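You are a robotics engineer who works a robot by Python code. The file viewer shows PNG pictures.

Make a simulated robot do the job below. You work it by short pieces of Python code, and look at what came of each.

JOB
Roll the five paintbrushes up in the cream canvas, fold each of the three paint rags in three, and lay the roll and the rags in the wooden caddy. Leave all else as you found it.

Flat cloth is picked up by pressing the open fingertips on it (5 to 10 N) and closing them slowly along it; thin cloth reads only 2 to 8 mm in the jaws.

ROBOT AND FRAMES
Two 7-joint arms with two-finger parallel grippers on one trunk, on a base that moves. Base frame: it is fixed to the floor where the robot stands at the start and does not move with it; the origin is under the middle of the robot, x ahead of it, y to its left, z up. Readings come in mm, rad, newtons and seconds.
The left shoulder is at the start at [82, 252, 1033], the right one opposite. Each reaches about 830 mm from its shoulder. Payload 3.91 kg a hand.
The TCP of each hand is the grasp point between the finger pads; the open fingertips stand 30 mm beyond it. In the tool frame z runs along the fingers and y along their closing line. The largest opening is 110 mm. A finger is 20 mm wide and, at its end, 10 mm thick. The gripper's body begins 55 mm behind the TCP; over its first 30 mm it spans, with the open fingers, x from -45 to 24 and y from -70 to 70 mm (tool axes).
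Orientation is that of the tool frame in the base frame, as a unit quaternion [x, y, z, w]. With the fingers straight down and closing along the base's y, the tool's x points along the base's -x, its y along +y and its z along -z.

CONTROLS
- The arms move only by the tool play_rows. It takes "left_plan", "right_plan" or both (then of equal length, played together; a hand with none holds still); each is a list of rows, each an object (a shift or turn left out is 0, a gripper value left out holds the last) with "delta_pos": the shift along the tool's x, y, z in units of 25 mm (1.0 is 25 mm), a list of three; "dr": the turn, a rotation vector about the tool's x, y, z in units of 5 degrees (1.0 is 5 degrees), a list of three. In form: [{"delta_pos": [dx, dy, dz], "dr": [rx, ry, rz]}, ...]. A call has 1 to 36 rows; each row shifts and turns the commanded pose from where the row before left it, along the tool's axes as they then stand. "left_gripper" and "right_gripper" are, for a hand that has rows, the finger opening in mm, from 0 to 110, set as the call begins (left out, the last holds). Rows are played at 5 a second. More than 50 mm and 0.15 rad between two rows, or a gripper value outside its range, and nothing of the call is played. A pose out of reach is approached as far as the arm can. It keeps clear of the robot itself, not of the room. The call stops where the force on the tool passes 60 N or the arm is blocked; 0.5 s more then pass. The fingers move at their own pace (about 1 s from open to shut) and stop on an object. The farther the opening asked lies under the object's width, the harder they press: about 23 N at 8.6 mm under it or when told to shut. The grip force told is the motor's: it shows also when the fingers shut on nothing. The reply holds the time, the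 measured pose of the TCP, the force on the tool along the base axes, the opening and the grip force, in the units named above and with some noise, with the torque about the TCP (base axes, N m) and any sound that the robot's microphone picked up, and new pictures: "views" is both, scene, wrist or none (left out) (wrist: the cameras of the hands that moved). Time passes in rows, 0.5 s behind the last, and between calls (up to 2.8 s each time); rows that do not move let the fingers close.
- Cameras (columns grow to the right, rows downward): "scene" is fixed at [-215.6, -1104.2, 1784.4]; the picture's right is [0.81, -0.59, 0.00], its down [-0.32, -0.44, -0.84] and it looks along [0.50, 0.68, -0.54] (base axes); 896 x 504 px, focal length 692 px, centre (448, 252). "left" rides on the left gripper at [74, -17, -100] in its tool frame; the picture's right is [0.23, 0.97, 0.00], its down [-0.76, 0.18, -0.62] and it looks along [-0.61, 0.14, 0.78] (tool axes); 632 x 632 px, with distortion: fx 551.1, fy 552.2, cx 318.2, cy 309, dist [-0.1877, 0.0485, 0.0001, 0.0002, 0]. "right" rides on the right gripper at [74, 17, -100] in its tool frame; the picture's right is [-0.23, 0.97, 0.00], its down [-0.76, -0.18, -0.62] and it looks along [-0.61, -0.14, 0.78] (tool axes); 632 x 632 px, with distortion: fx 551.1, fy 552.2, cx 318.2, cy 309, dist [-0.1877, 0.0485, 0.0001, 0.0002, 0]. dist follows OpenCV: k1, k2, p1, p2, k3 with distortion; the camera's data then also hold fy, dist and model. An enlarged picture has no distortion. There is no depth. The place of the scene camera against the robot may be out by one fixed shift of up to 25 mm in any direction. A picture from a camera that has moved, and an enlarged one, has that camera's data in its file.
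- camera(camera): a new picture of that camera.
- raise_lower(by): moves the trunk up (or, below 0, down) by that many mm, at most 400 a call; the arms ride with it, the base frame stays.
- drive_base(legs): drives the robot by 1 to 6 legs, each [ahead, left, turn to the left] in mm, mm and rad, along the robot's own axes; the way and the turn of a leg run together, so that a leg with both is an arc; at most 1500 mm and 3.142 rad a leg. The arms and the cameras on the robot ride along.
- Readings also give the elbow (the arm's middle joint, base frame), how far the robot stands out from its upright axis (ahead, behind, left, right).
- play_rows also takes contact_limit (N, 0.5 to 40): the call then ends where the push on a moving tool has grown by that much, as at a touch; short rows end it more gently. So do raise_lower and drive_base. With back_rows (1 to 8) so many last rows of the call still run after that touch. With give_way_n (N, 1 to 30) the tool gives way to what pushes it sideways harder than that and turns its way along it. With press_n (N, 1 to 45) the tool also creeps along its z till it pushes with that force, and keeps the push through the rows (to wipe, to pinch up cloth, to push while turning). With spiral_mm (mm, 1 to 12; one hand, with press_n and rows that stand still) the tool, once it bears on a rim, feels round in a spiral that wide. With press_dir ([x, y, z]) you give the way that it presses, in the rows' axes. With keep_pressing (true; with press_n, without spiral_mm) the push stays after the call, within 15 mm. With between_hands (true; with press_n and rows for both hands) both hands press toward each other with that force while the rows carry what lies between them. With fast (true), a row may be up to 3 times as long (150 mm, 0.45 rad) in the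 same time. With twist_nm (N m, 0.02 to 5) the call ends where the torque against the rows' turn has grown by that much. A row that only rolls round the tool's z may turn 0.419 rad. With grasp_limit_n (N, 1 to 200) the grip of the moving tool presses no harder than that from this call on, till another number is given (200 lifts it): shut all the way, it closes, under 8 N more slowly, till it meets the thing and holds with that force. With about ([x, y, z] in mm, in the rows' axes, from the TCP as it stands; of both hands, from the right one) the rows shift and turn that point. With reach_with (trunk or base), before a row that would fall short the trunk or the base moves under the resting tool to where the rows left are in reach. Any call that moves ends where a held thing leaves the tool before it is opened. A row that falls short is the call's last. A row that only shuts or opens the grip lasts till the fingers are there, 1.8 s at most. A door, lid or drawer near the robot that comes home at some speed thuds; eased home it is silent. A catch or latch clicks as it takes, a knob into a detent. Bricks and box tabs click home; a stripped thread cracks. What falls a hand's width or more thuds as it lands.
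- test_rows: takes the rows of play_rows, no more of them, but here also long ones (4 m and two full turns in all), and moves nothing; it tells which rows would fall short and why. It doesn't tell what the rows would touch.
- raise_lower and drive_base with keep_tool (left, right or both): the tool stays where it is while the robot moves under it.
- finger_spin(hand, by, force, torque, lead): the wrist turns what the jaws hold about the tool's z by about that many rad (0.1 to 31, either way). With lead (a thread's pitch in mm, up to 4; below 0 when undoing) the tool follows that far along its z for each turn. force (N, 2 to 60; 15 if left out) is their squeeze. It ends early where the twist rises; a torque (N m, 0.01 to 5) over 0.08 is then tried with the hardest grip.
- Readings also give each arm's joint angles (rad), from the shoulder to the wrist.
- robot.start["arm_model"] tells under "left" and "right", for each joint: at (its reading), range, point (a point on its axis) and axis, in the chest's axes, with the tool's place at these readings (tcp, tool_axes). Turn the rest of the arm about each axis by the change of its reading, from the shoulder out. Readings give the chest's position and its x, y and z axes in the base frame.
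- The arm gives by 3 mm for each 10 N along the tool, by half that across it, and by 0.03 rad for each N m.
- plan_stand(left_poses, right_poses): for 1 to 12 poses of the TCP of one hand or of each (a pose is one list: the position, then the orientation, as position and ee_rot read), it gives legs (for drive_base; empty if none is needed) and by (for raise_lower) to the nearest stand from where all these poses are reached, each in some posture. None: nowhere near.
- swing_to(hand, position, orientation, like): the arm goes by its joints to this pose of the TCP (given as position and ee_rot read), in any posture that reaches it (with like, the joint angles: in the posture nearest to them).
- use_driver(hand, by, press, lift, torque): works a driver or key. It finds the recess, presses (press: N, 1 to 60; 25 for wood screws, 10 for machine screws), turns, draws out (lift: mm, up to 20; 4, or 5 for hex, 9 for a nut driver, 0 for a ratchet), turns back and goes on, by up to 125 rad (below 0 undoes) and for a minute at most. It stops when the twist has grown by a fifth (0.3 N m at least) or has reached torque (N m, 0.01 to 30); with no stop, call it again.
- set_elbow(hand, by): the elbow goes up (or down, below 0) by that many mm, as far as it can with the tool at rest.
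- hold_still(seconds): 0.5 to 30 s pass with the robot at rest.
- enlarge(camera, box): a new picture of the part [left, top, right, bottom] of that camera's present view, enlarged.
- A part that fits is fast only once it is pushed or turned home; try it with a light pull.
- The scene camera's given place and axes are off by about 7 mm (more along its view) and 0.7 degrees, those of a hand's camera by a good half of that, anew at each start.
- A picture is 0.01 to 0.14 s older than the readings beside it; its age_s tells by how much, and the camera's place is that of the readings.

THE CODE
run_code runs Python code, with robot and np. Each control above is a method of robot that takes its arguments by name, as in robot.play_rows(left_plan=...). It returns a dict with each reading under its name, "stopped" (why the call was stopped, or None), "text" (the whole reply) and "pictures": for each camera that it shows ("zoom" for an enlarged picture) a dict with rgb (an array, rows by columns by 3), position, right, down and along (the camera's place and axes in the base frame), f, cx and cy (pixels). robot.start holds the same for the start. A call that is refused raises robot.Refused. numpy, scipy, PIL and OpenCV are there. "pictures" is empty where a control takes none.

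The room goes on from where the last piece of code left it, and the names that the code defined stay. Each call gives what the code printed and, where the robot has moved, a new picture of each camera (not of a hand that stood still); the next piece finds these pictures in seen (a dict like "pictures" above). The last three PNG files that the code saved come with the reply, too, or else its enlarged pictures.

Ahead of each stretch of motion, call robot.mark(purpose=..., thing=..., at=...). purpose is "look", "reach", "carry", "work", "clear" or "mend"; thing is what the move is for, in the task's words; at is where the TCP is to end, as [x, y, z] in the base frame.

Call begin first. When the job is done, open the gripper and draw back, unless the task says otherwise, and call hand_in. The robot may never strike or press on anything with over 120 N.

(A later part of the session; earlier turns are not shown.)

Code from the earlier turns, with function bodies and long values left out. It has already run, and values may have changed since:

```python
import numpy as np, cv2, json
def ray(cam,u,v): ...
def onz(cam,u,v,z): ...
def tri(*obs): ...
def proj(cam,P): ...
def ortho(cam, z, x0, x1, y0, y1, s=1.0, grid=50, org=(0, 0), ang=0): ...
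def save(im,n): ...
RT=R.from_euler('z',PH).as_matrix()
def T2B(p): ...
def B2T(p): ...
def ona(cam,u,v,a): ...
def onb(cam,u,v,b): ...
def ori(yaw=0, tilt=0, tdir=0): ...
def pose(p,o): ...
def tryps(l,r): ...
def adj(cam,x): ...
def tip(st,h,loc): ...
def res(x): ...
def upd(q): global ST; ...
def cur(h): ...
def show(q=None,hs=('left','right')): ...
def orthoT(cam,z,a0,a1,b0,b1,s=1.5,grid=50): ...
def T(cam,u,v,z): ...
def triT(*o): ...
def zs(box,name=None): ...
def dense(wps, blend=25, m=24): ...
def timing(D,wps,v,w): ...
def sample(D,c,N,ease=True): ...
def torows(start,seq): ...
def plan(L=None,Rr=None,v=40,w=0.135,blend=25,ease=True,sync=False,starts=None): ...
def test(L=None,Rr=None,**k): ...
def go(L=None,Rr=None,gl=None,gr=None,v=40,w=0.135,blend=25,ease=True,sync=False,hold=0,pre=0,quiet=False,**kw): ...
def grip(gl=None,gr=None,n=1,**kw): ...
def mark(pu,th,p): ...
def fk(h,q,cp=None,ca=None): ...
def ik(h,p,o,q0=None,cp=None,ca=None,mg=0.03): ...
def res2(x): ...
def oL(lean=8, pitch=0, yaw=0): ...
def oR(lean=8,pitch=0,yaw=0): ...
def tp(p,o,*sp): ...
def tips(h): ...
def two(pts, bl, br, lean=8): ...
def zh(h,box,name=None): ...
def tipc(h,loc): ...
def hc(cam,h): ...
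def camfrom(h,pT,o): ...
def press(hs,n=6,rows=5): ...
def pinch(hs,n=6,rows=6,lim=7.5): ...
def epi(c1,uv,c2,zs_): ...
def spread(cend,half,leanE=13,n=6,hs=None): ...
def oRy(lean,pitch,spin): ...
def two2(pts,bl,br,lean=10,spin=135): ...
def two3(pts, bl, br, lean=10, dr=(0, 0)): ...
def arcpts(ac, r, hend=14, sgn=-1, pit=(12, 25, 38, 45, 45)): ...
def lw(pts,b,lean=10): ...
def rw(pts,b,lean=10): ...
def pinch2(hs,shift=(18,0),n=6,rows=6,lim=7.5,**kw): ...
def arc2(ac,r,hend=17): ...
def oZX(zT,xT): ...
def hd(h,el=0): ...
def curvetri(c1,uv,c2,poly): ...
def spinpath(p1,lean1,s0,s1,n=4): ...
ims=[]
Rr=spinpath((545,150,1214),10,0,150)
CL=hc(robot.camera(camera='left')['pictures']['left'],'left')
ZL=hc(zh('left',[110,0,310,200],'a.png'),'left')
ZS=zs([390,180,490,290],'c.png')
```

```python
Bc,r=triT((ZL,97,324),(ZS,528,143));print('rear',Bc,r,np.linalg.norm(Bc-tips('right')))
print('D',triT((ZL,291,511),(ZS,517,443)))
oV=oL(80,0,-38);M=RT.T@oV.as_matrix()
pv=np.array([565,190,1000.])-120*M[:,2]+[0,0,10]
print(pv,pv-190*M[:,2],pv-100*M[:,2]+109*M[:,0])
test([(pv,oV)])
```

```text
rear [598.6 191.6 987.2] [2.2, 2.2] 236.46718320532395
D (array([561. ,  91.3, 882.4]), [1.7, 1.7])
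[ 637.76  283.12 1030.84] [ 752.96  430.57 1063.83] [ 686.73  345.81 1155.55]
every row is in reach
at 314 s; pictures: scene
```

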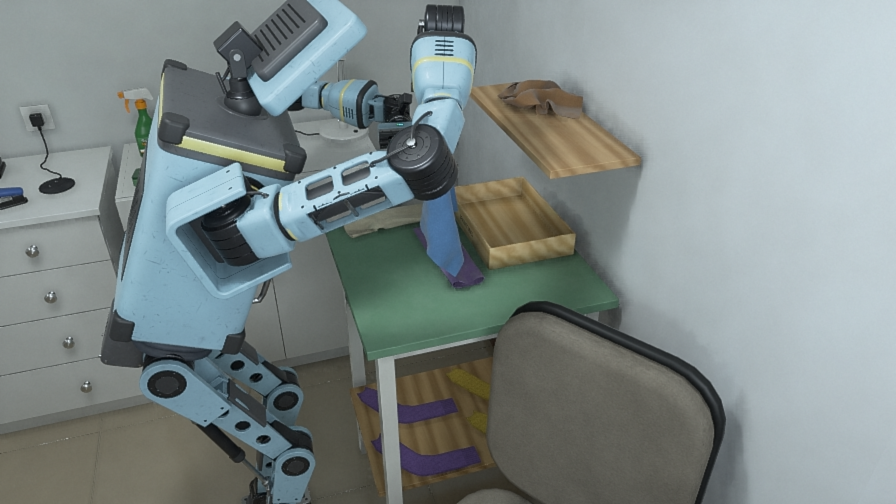

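```python
Rr=[tp((445,150,1214),oRy(10,0,170))]
Aexp=np.array([445,150,1000.])+np.array([np.cos(np.radians(86)),np.sin(np.radians(86)),0])*50
oV=oL(80,0,-40);M=RT.T@oV.as_matrix()
pv=Aexp-135*M[:,2]+[0,0,5]
print(Aexp,pv,pv-190*M[:,2],pv-100*M[:,2]+109*M[:,0])
L=[(pv,oV)]
r=robot.test_rows(**plan(L,Rr,v=12,sync=True))['text'];print(r)
if 'every row' in r:
    mark('reach','blue rag second corner',Aexp)
    q=go(L,Rr,gl=30,v=12,sync=True,hold=2)
    q=robot.hold_still(seconds=3)
    CL=hc(robot.camera(camera='left')['pictures']['left'],'left')
    ZL=hc(zh('left',[170,0,470,300],'a.png'),'left')
```

```text
[ 448.49  199.88 1000.  ] [ 533.95  301.72 1028.44] [ 654.22  445.06 1061.44] [ 585.08  362.66 1153.15]
every row is in reach
left T [ 533.4  301.9 1028.3] z [-0.64, -0.75, -0.17] x [-0.11, -0.13, 0.99] F [0.4 1.  0.5] w 30.6 gf 0.1 elb [ 408.  628. 1095.] q [1.745, 0.635, -1.48, 1.372, -0.353, 1.522, -1.658]
right T [ 444.9  144.3 1243.2] z [-0.0, 0.17, -0.99] x [-0.17, -0.97, -0.17] F [-0.1  0.8 -0.9] w 2.0 gf 23.3 elb [ 425. -158. 1282.] q [2.337, 0.41, -1.122, 1.808, -1.075, 1.857, -2.95]
at 321 s; pictures: scene, right, left, a.png
```

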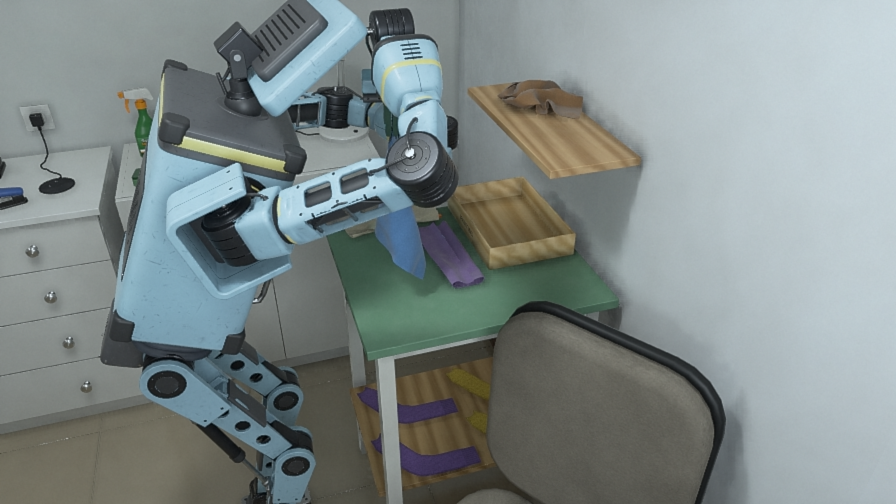

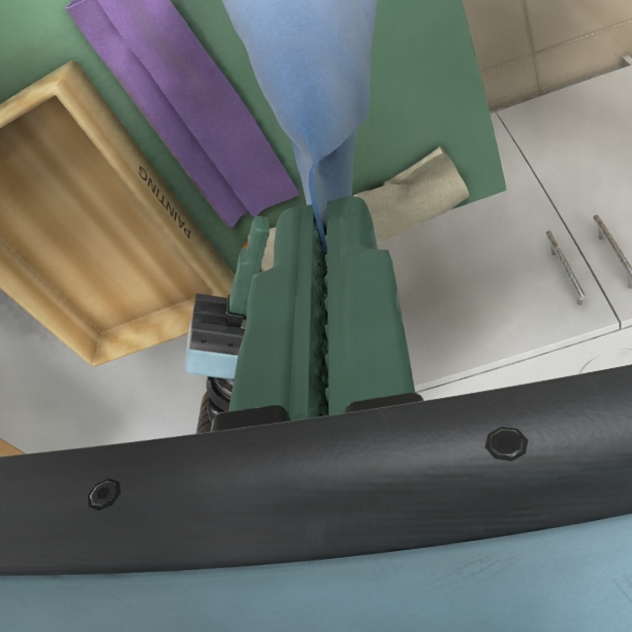

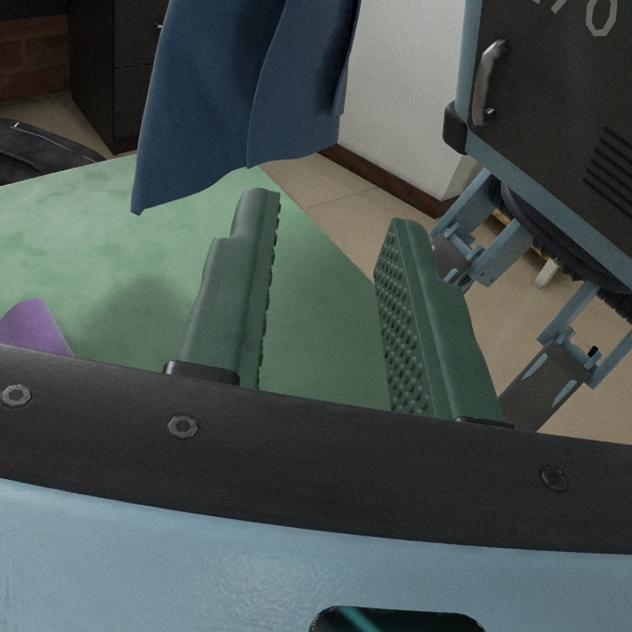

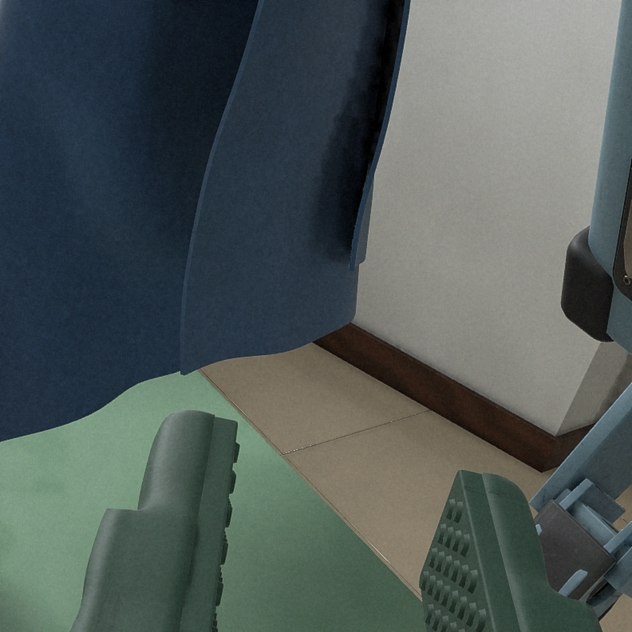

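```python
Z5=hc(zh('left',[290,60,400,170],'b.png'),'left')
o_,d_=ray(ZL,350,268);oT=B2T(o_);dT=B2T(d_)
for s in (200,220,240,260,280,300): 
    P=oT+dT*s/np.linalg.norm(dT);print(s,P.round(),np.linalg.norm(P-tips('right')).round())
o_,d_=ray(ZL,183,372);oT=B2T(o_);dT=B2T(d_)
for s in (200,220,240,260): 
    P=oT+dT*s/np.linalg.norm(dT);print('B',s,P.round(),np.linalg.norm(P-tips('right')).round())
```

```text
200 [ 474.  232. 1026.] 208.0
220 [ 461.  220. 1016.] 210.0
240 [ 449.  208. 1007.] 215.0
260 [436. 196. 998.] 221.0
280 [423. 183. 989.] 229.0
300 [410. 171. 979.] 238.0
B 200 [ 501.  225. 1005.] 229.0
B 220 [491. 212. 994.] 233.0
B 240 [481. 199. 982.] 239.0
B 260 [471. 186. 971.] 247.0
at 321 s; pictures: b.png
```

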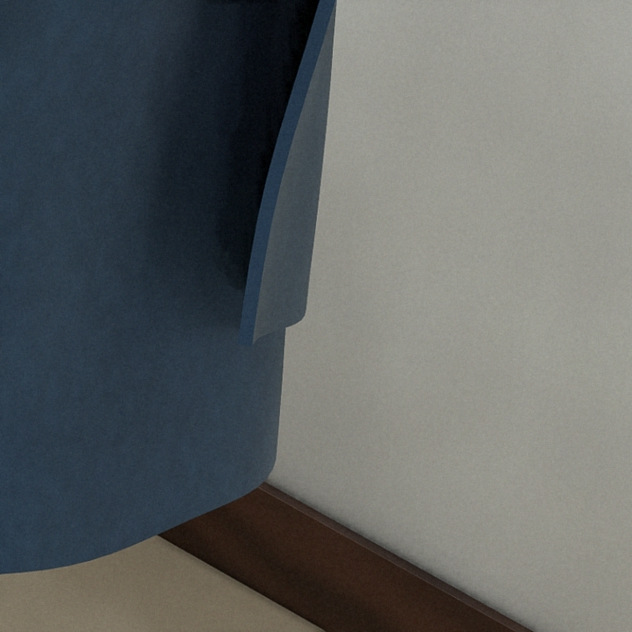

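```python
oV=oL(80,0,-47);M=RT.T@oV.as_matrix()
Aexp=np.array([449,208,1007.])
pv=Aexp-72*M[:,2]+5*M[:,0]
q=go([(pv,oV)],gl=22,v=25,hold=1,views='wrist')
Z6=hc(zh('left',[240,60,440,260],'b.png'),'left')
print(proj(Z6,T2B(Aexp)))
```

```text
left T [ 500.6  255.3 1024.5] z [-0.72, -0.67, -0.17] x [-0.13, -0.12, 0.99] F [0.4 0.8 0.5] w 22.4 gf 0.2 elb [ 421.  601. 1088.] q [1.731, 0.543, -1.482, 1.429, -0.382, 1.497, -1.641]
[[267.57 407.3 ]]
at 322 s; pictures: scene, left, b.png
```

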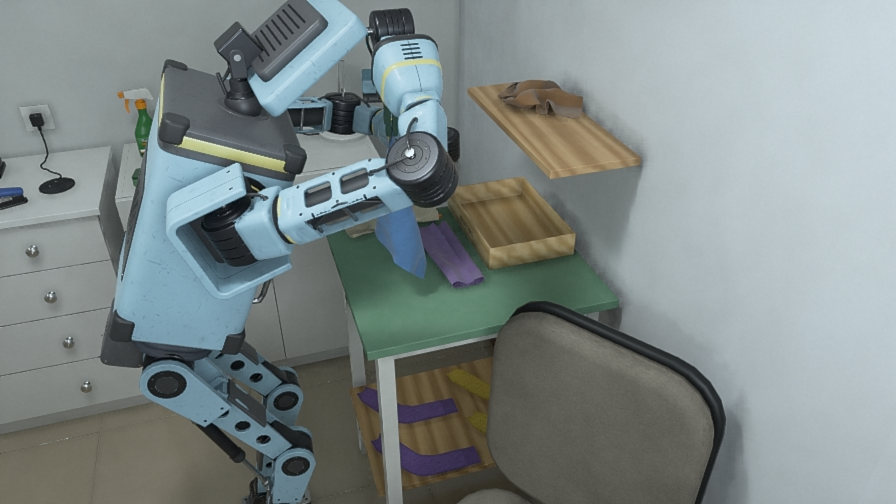

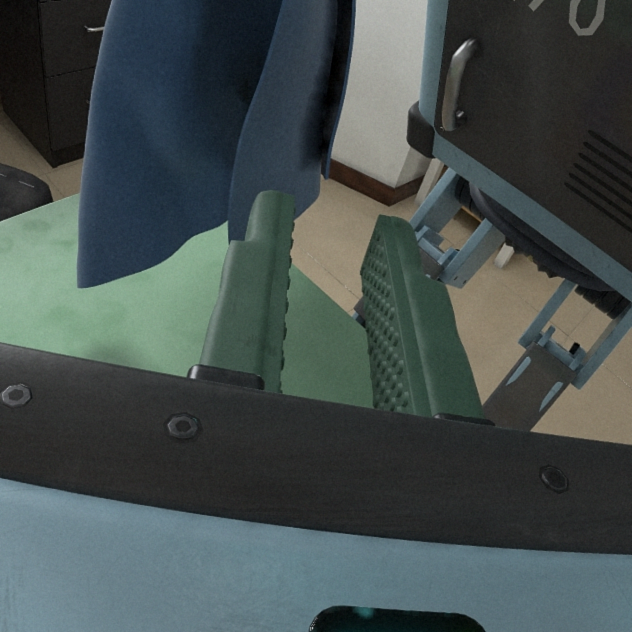

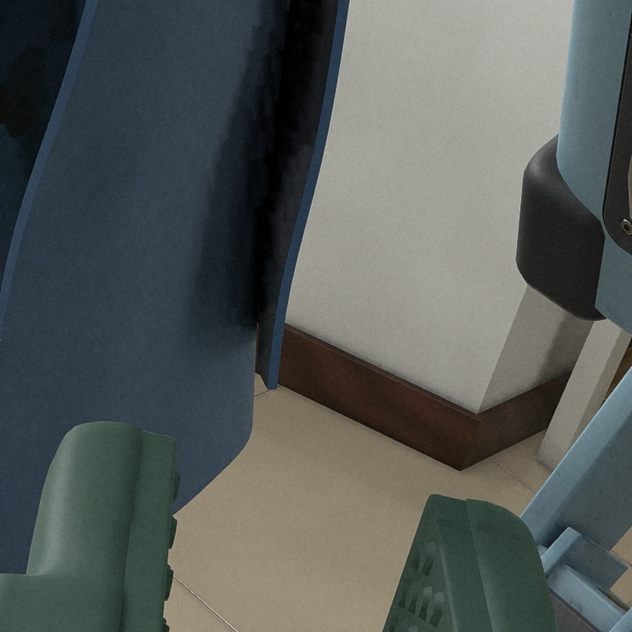

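```python
p,o=cur('left');M=RT.T@o.as_matrix()
A,r=triT((Z5,246,345),(Z6,273,389));print(A,r,((A-p)@M).round(1),np.linalg.norm(A-tips('right')))
for uv in [(262,225),(290,120)]:
    P,w=curvetri(Z5,uv,Z6,[(273,389),(283,300),(297,235),(320,150),(341,0)]);print(P,w,((P-p)@M).round(1))
for uv in [(265,482),(160,535),(50,570)]:
    P,w=curvetri(Z5,uv,Z6,[(252,420),(245,445),(180,508),(100,560)]);print('2nd',P,w,((P-p)@M).round(1))
for uv in [(185,300),(205,180)]:
    P,w=curvetri(ZL,uv,Z6,[(-10,420),(0,320),(15,245),(45,150),(88,0)]);print('Bhem',P,w,((P-p)@M).round(1))
```

```text
[ 446.3  204.9 1005.3] [1.6, 1.6] [-6.2 -0.1 76.2] 215.57116341295736
[ 461.8  216.9 1023.1] [276. 362.] [ 8.  -1.8 54. ]
[ 455.4  210.7 1026.8] [287. 280.] [13.1 -2.  62.1]
2nd [420.3 184.8 974. ] [242. 448.] [-31.5   2.9 113.8]
2nd [438.7 191.6 976.7] [186. 502.] [-31.9  -4.6  95.5]
2nd [455.1 196.2 979.7] [120. 547.] [-31.6 -12.4  80.1]
Bhem [454.9 166.3 976.7] [-10. 420.] [-31.  -34.2 100.8]
Bhem [ 484.4  201.5 1026.8] [  3. 305.] [ 10.5 -28.5  47.3]
at 322 s; pictures: none, as the robot has not moved
```

```python
tgt=p+M@np.array([1.5,4.5,65]);mid=p+M@np.array([1,4.5,30])
mark('reach','blue rag second corner',tgt)
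q=go([(mid,o),(tgt,o,10)],gl=18,v=18,hold=1,views='wrist')
Z7=hc(zh('left',[240,100,440,300],'b.png'),'left')
```

```text
left T [ 450.1  215.1 1014.4] z [-0.72, -0.67, -0.17] x [-0.13, -0.11, 0.99] F [0.5 0.7 0.5] w 18.4 gf 0.1 elb [ 420.  599. 1079.] q [1.707, 0.539, -1.517, 1.625, -0.407, 1.299, -1.609]
at 324 s; pictures: scene, left, b.png
```

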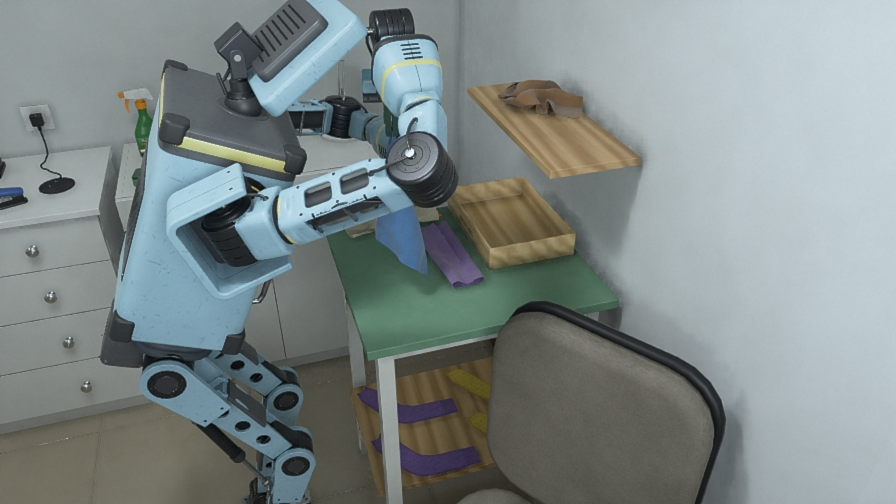

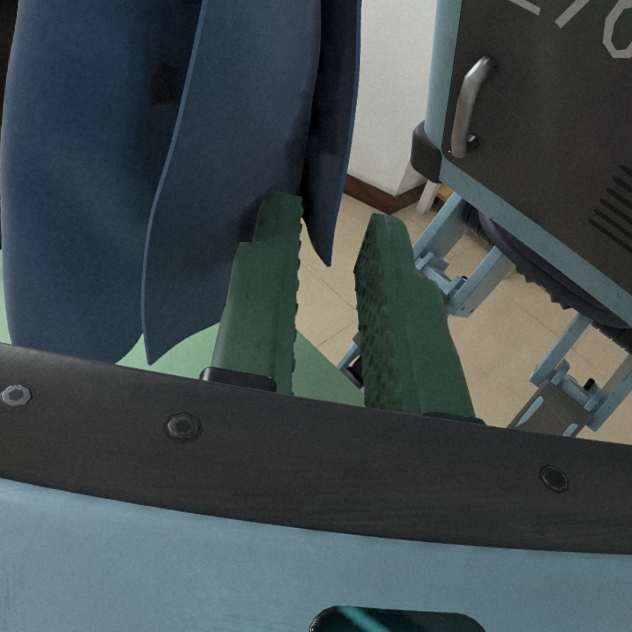

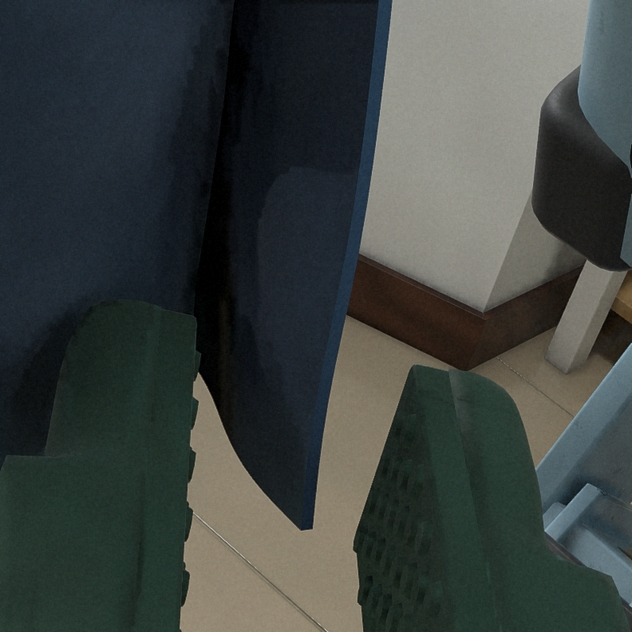

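```python
p,o=cur('left');M=RT.T@o.as_matrix()
for z in (1001,1005,1009):
    P=T(Z7,305,528,z);print(P,((P-p)@M).round(1),np.linalg.norm(P-tips('right')).round(1))
Z8=hc(zh('left',[240,100,440,300],'b.png'),'left')
```

```text
[ 426.9  199.9 1001. ] [-8.5  4.7 29.3] 219.2
[ 430.7  202.2 1005. ] [-5.3  3.8 24.3] 215.6
[ 434.5  204.5 1009. ] [-2.1  2.9 19.3] 212.1
at 326 s; pictures: b.png
```

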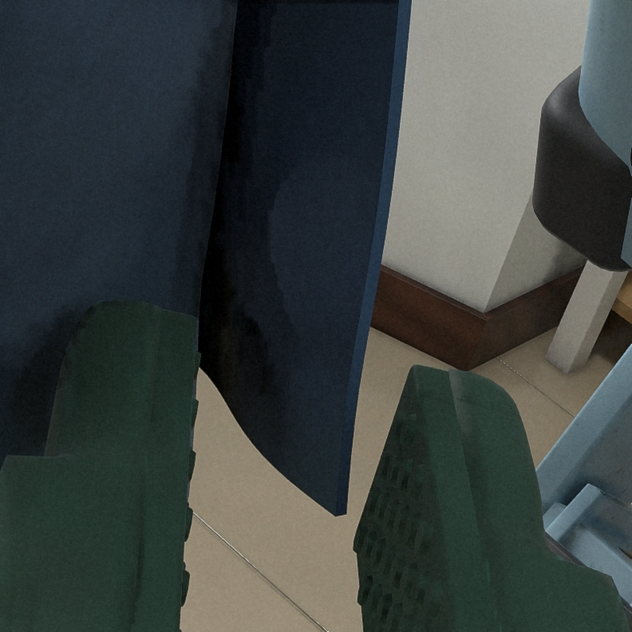

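```python
tgt=p+M@np.array([0,8,8])
q=go([(p+M@np.array([0,7,1]),o),(tgt,o)],v=6,blend=2,hold=3,views='wrist')
Z8=hc(zh('left',[240,100,440,340],'b.png'),'left')
```

```text
left T [ 439.4  215.3 1013.2] z [-0.72, -0.67, -0.17] x [-0.13, -0.11, 0.99] F [0.3 0.6 0.5] w 18.4 gf 0.1 elb [ 417.  604. 1077.] q [1.698, 0.557, -1.517, 1.672, -0.415, 1.269, -1.6]
at 328 s; pictures: scene, left, b.png
```

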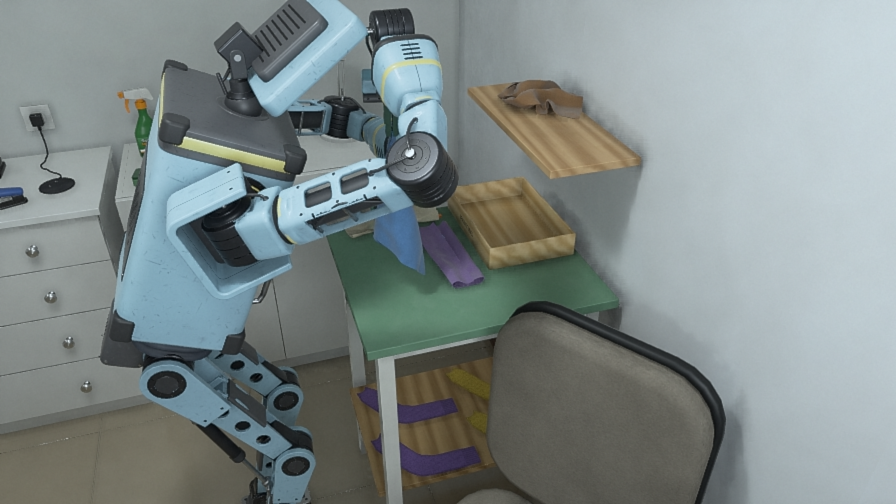

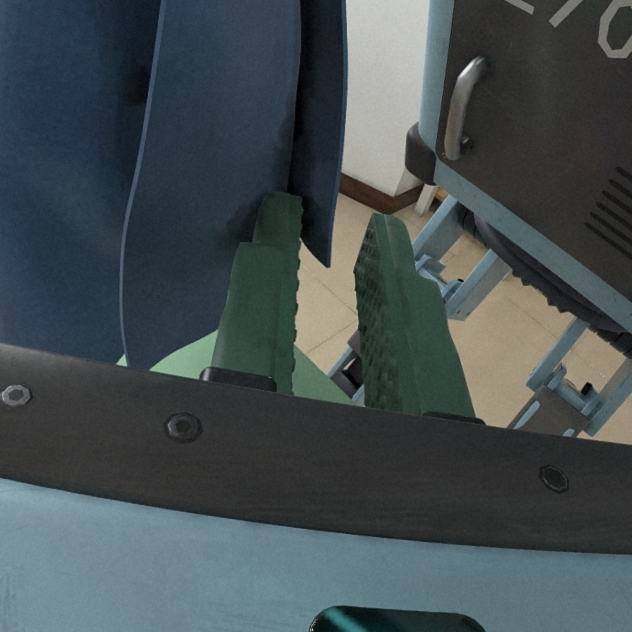

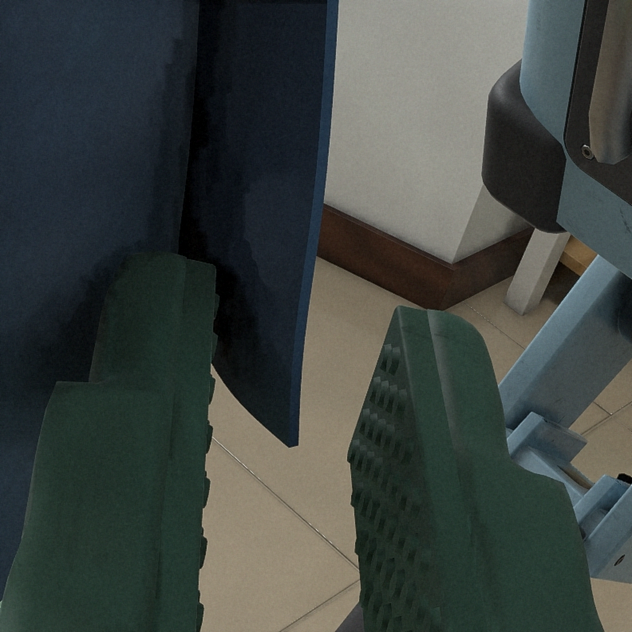

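```python
p,o=cur('left');M=RT.T@o.as_matrix()
q=go([(p+M@np.array([0,20,2]),o)],v=8,hold=3,views='wrist')
Z8=hc(zh('left',[240,100,440,340],'b.png'),'left')
```

```text
left T [ 424.4  228.8 1012.5] z [-0.72, -0.67, -0.17] x [-0.12, -0.11, 0.99] F [0.5 0.6 0.5] w 18.4 gf 0.0 elb [ 407.  621. 1076.] q [1.684, 0.614, -1.515, 1.749, -0.424, 1.25, -1.597]
at 329 s; pictures: scene, left, b.png
```

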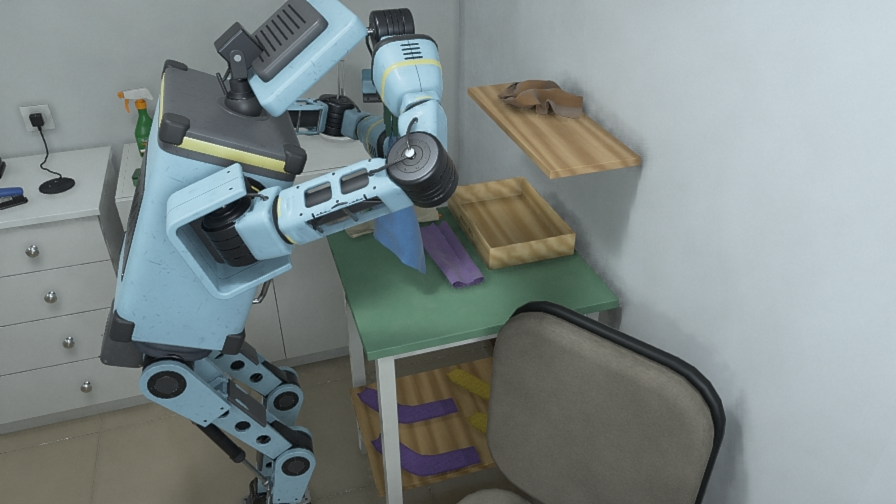

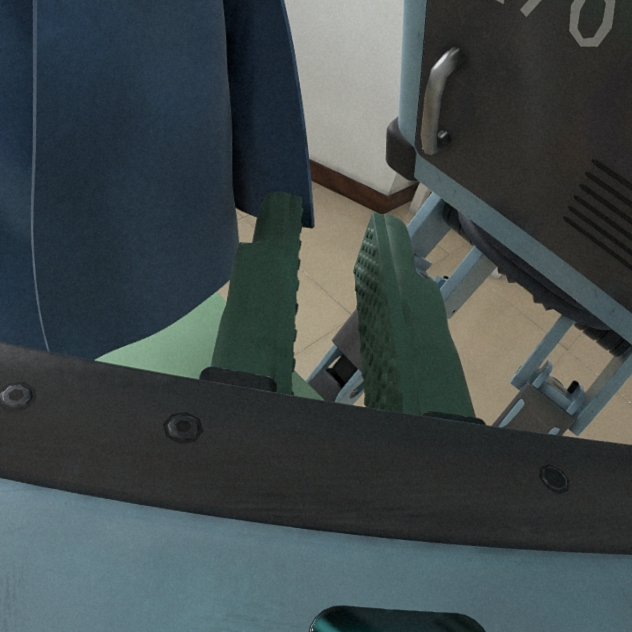

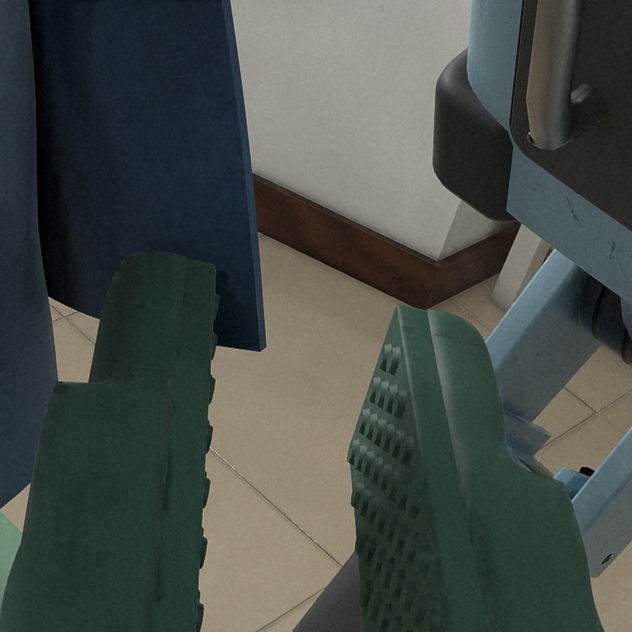

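```python
p,o=cur('left');M=RT.T@o.as_matrix()
Z9=hc(zh('left',[170,60,410,300],'b.png'),'left')
for uv,zz in [((262,350),(1003,1007,1011,1015)),((50,298),(990,996,1002)),((100,318),(994,1000,1006))]:
    for z in zz:
        P=T(Z8,*uv,z);print(uv,P,((P-p)@M).round(1),np.linalg.norm(P-tips('right')).round(1))
print(p+M@np.array([10,-9,30]),p+M@np.array([-10,-9,30]))
CR=hc(robot.camera(camera='right')['pictures']['right'],'right')
ZR=hc(zh('right',[220,40,480,300],'a.png'),'right')
```

```text
(262, 350) [ 398.7  202.7 1003. ] [-3.2 -1.6 37.7] 222.1
(262, 350) [ 402.7  205.6 1007. ] [-0.1 -2.2 32.2] 218.2
(262, 350) [ 406.8  208.4 1011. ] [ 3.  -3.  26.7] 214.4
(262, 350) [ 410.8  211.3 1015. ] [ 6.1 -3.6 21.2] 210.8
(50, 298) [402.6 172.5 990. ] [-13.1 -26.4  57.3] 228.7
(50, 298) [407.8 177.9 996. ] [ -8.4 -26.   48.9] 222.6
(50, 298) [ 412.9  183.3 1002. ] [ -3.8 -25.5  40.6] 216.7
(100, 318) [403.1 181.9 994. ] [-10.3 -19.9  50. ] 225.9
(100, 318) [ 408.4  187.  1000. ] [ -5.6 -19.7  41.7] 219.9
(100, 318) [ 413.8  192.1 1006. ] [ -0.9 -19.7  33.4] 214.2
[ 407.62  200.98 1017.33] [410.12 203.24 997.61]
at 330 s; pictures: b.png, a.png
```

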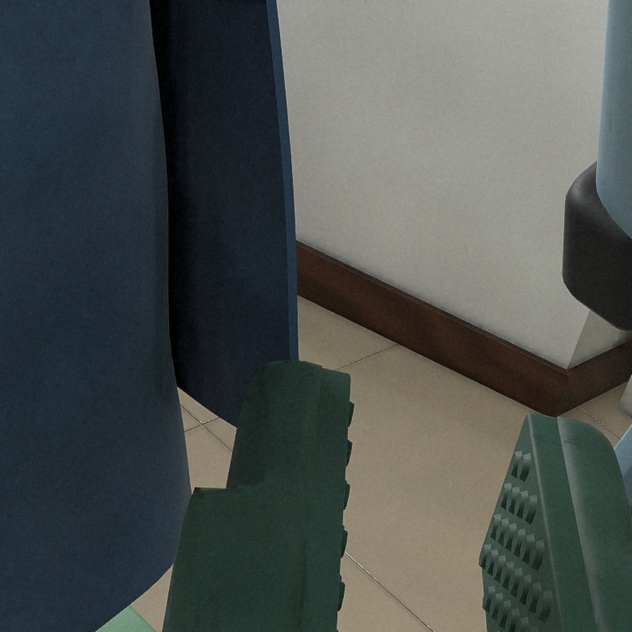

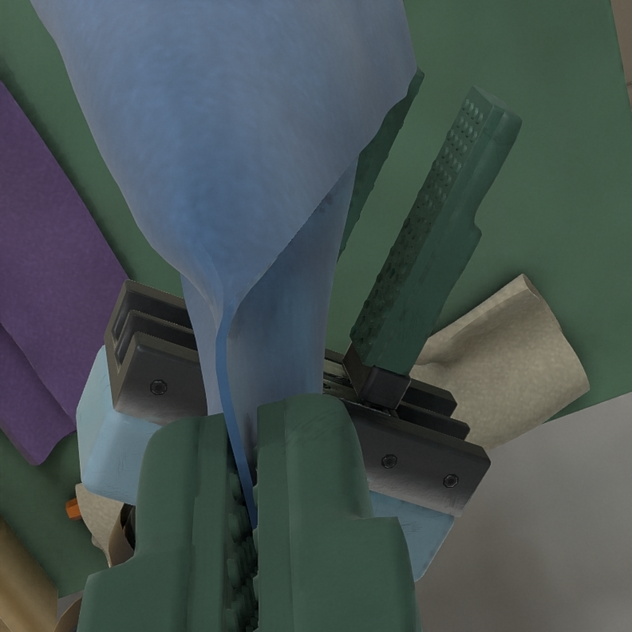

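```python
for s,ln,zz in [(110,20,1195),(110,15,1195),(120,15,1195),(100,20,1195),(120,10,1195),(130,15,1195),(130,20,1195)]:
    oo=oR(ln,0,s)
    print(s,ln,zz,end=' ');test(None,[tp((440,140,zz),oo)])
```

```text
110 20 1195 every row is in reach
110 15 1195 every row is in reach
120 15 1195 every row is in reach
100 20 1195 every row is in reach
120 10 1195 every row is in reach
130 15 1195 every row is in reach
130 20 1195 every row is in reach
at 330 s; pictures: scene
```

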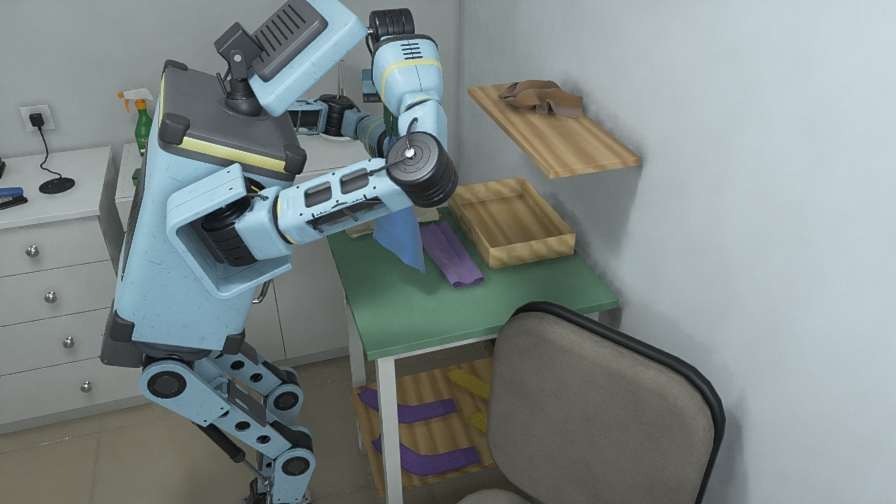

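```python
oV=oL(80,0,-35);M2=RT.T@oV.as_matrix()
Aexp=np.array([442,183,991.]);pv=Aexp-115*M2[:,2]+8*M2[:,0]
L=[(p-45*M[:,2],o),(pv,oV)];Rr=[tp((470,135,1200),oR(20,0,130))]
r=robot.test_rows(**plan(L,Rr,v=20,w=0.08))['text'];print(r)
if 'every row' in r:
    mark('mend','blue rag second corner',Aexp)
    q=go(L,Rr,gl=26,v=20,w=0.08,hold=2)
    q=robot.hold_still(seconds=3)
    CL=hc(robot.camera(camera='left')['pictures']['left'],'left')
    ZL=hc(zh('left',[170,0,470,300],'a.png'),'left')
    ZR=hc(zh('right',[220,40,480,300],'b.png'),'right')
```

```text
every row is in reach
left T [ 506.2  275.1 1019.6] z [-0.57, -0.8, -0.18] x [-0.1, -0.14, 0.98] F [0.3 0.7 0.4] w 25.5 gf 0.1 elb [ 395.  643. 1087.] q [1.707, 0.691, -1.475, 1.567, -0.38, 1.3, -1.614]
right T [ 478.1  142.  1228. ] z [-0.26, -0.22, -0.94] x [-0.72, -0.61, 0.34] F [ 0.3  0.1 -0.9] w 2.0 gf 23.2 elb [ 410.  -94. 1344.] q [2.578, 0.222, -1.613, 1.442, -0.819, 2.018, -2.527]
at 336 s; pictures: scene, right, left, a.png, b.png
```

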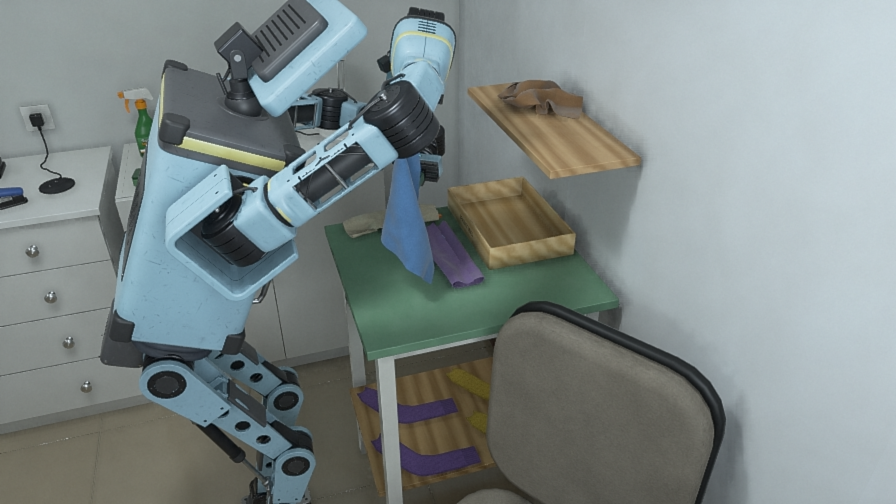

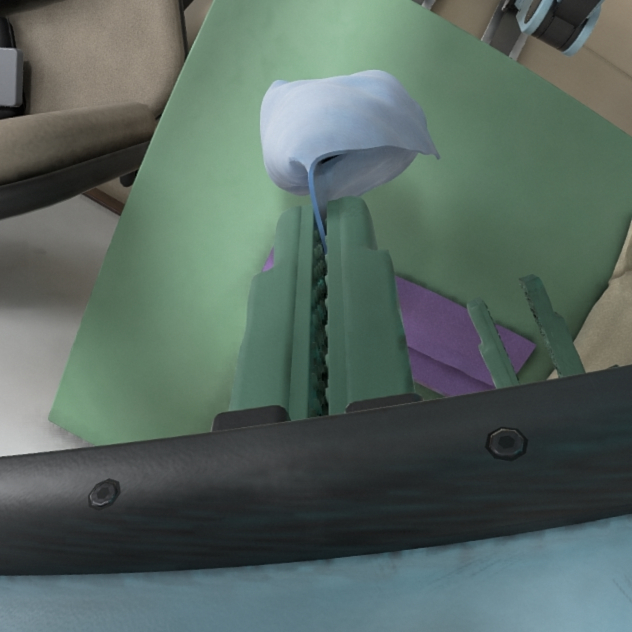

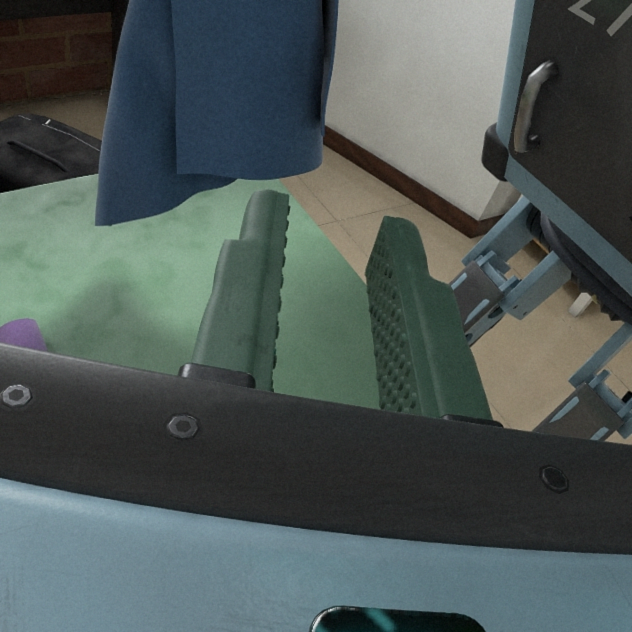

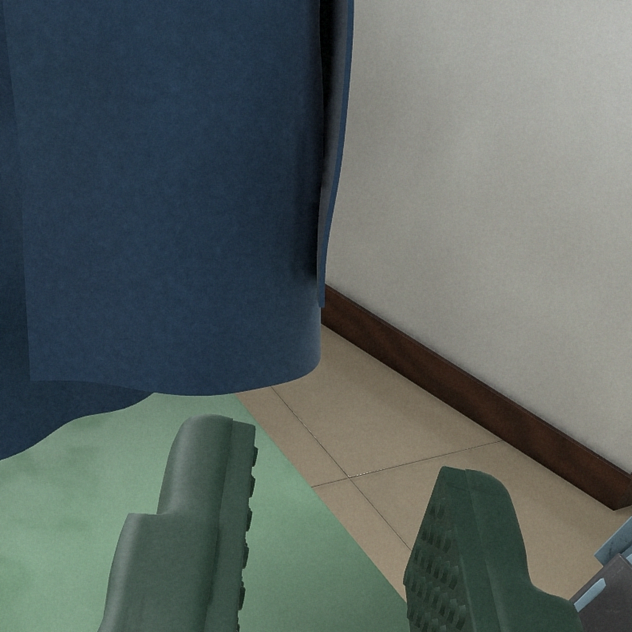

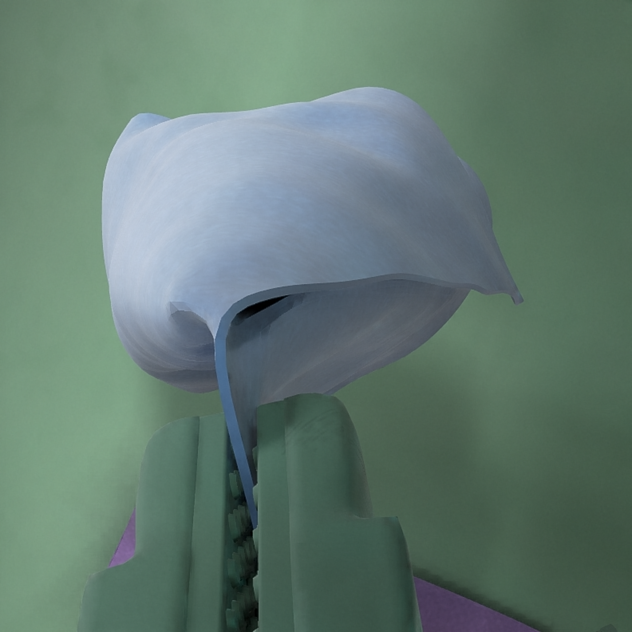

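```python
p,o=cur('left');M=RT.T@o.as_matrix()
A,r=triT((ZL,322,307),(ZR,519,303));print(A,r,((A-p)@M).round(1),np.linalg.norm(A-tips('right')))
for uv in [(500,293),(470,288)]:
    P,w=curvetri(ZR,uv,ZL,[(322,307),(324,265),(333,215),(343,150),(350,70),(352,0)]);print('hem',P,w,((P-p)@M).round(1))
print('2nd silhouette',[T(ZR,*uv,A[2]+5).tolist() for uv in [(470,292),(440,325),(400,357),(340,390)]])
print('A flap bottom',[T(ZR,*uv,z).tolist() for uv,z in [((492,240),A[2]-5),((485,190),A[2]-12),((450,145),A[2]-20)]])
print('2nd bottom',[[T(ZL,*uv,z).tolist() for z in (965,975)] for uv in [(320,358),(290,380),(200,395),(100,385),(30,380)]])
```

```text
[439.8 181.1 993.8] [0.6, 0.6] [ -5.3   0.1 117.8] 213.18141261556585
hem [ 439.5  170.2 1038.8] [350.  52.] [ 40.6  -5.9 118.9]
hem [ 440.   164.2 1045.5] [352.   0.] [ 48.   -9.8 122.2]
2nd silhouette [[442.9, 168.1, 998.8], [453.9, 165.5, 998.8], [466.1, 160.4, 998.8], [481.4, 150.5, 998.8]]
A flap bottom [[428.8, 167.4, 988.8], [418.5, 159.7, 981.8], [412.5, 146.0, 973.8]]
2nd bottom [[[421.0, 162.0, 965.0], [431.3, 173.9, 975.0]], [[433.2, 167.8, 965.0], [442.7, 179.2, 975.0]], [[456.9, 167.1, 965.0], [464.7, 178.6, 975.0]], [[476.8, 158.0, 965.0], [483.3, 170.2, 975.0]], [[490.5, 152.6, 965.0], [496.0, 165.1, 975.0]]]
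at 336 s; pictures: none, as the robot has not moved
```

```python
oV=oL(80,0,-36);M2=RT.T@oV.as_matrix()
tg=A+M2@np.array([5,4.5,-38])
mark('reach','blue rag second corner',A)
q=go([(tg,oV)],gl=18,v=25,hold=2,views='wrist')
ZL=hc(zh('left',[240,100,440,300],'a.png'),'left')
ZR=hc(zh('right',[350,80,530,260],'b.png'),'right')
```

```text
left T [ 457.   213.1 1005.5] z [-0.57, -0.8, -0.18] x [-0.1, -0.14, 0.98] F [0.4 0.8 0.2] w 18.4 gf 0.1 elb [ 403.  624. 1075.] q [1.67, 0.625, -1.515, 1.726, -0.429, 1.082, -1.583]
at 338 s; pictures: scene, left, a.png, b.png
```

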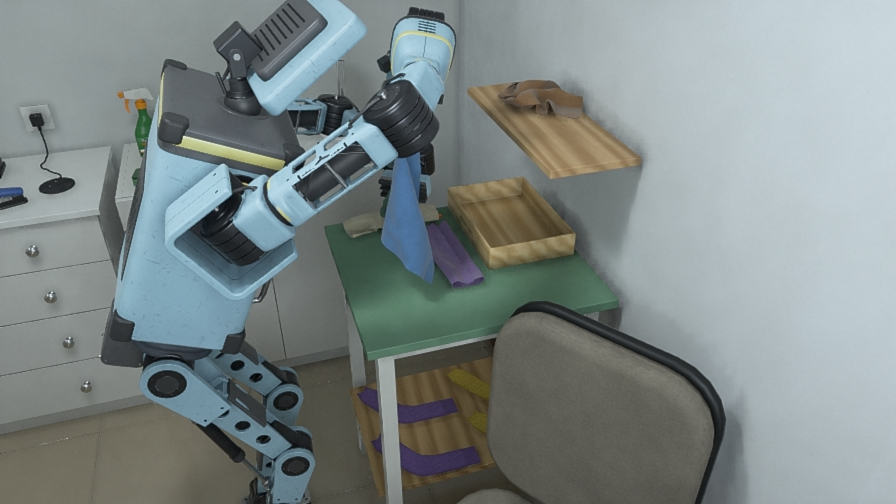

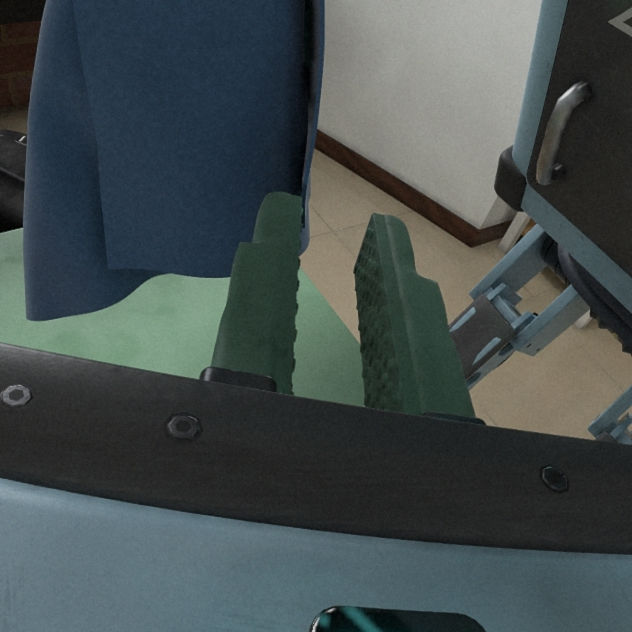

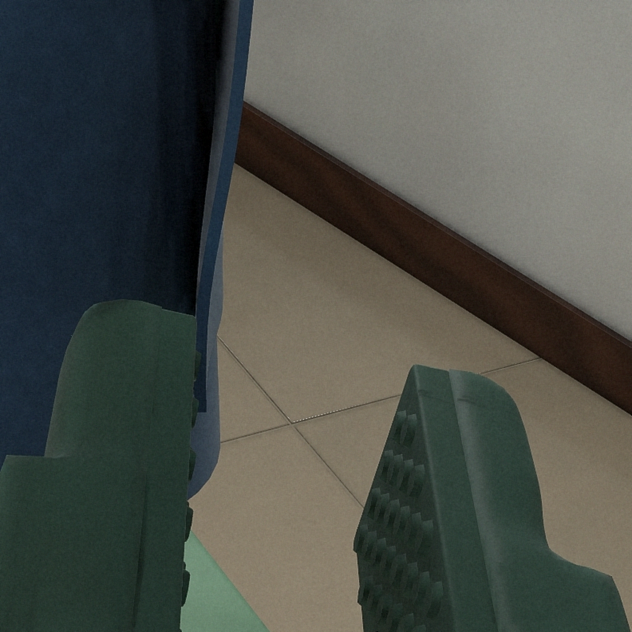

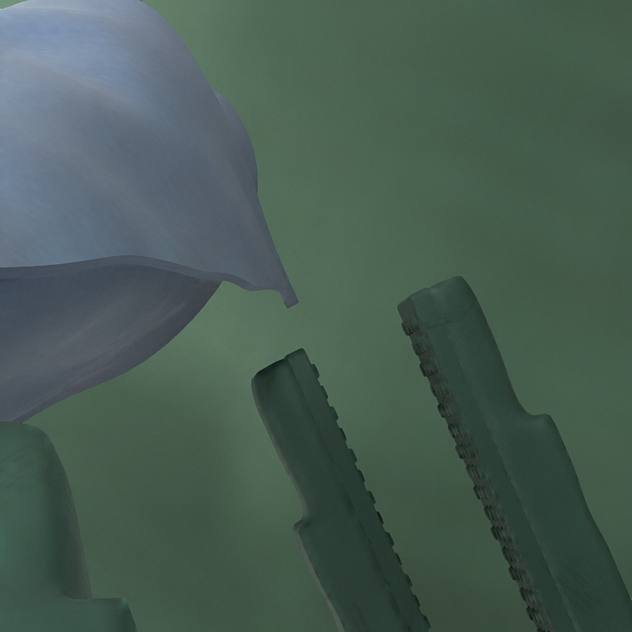

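```python
p,o=cur('left');M=RT.T@o.as_matrix()
A,r=triT((ZL,202,412),(ZR,292,303));print(A,r,((A-p)@M).round(1))
for y in (-9.2,9.2):
    P=p+M@np.array([10,y,30.]);print(P.round(1),proj(ZR,T2B(P))[0].round())
print('seen tips',T(ZR,305,350,1010),T(ZR,398,305,1010))
print('flap',[T(ZR,*uv,z).tolist() for uv,z in [((275,245),991),((258,195),988)]])
print('2nd',[T(ZR,*uv,1000).tolist() for uv in [(220,282),(170,335),(100,380)]])
```

```text
[441.6 180.9 996.7] [0.2, 0.2] [-2.5 -6.3 36.1]
[ 446.2  182.3 1010.1] [293. 336.]
[ 431.3  193.  1010.1] [390. 289.]
seen tips [ 447.3  185.5 1010. ] [ 432.9  195.8 1010. ]
flap [[433.9, 173.5, 991.0], [427.7, 166.3, 988.0]]
2nd [[444.4, 167.0, 1000.0], [456.9, 163.8, 1000.0], [470.2, 156.4, 1000.0]]
at 338 s; pictures: none, as the robot has not moved
```

```python
oV=oL(84,0,10);M2=RT.T@oV.as_matrix()
tipsG=np.array([430.5,165,1000.5])
L=[tp(tipsG-22*M2[:,2],oV),tp(tipsG,oV,8)]
r=robot.test_rows(**plan(L,None,v=20,blend=5))['text'];print(r)
if 'every row' in r:
    q=go(L,gl=32,v=20,blend=5,hold=1,views='wrist')
    ZL=hc(zh('left',[220,100,460,340],'a.png'),'left')
    ZR=hc(zh('right',[350,80,530,260],'b.png'),'right')
```

```text
every row is in reach
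left T [ 426.5  194.5 1003. ] z [0.17, -0.98, -0.11] x [0.01, -0.11, 0.99] F [0.8 1.2 0.4] w 32.6 gf 0.0 elb [ 358.  683. 1076.] q [1.649, 0.843, -1.723, 2.337, -0.564, -0.138, -1.449]
at 340 s; pictures: scene, left, a.png, b.png
```

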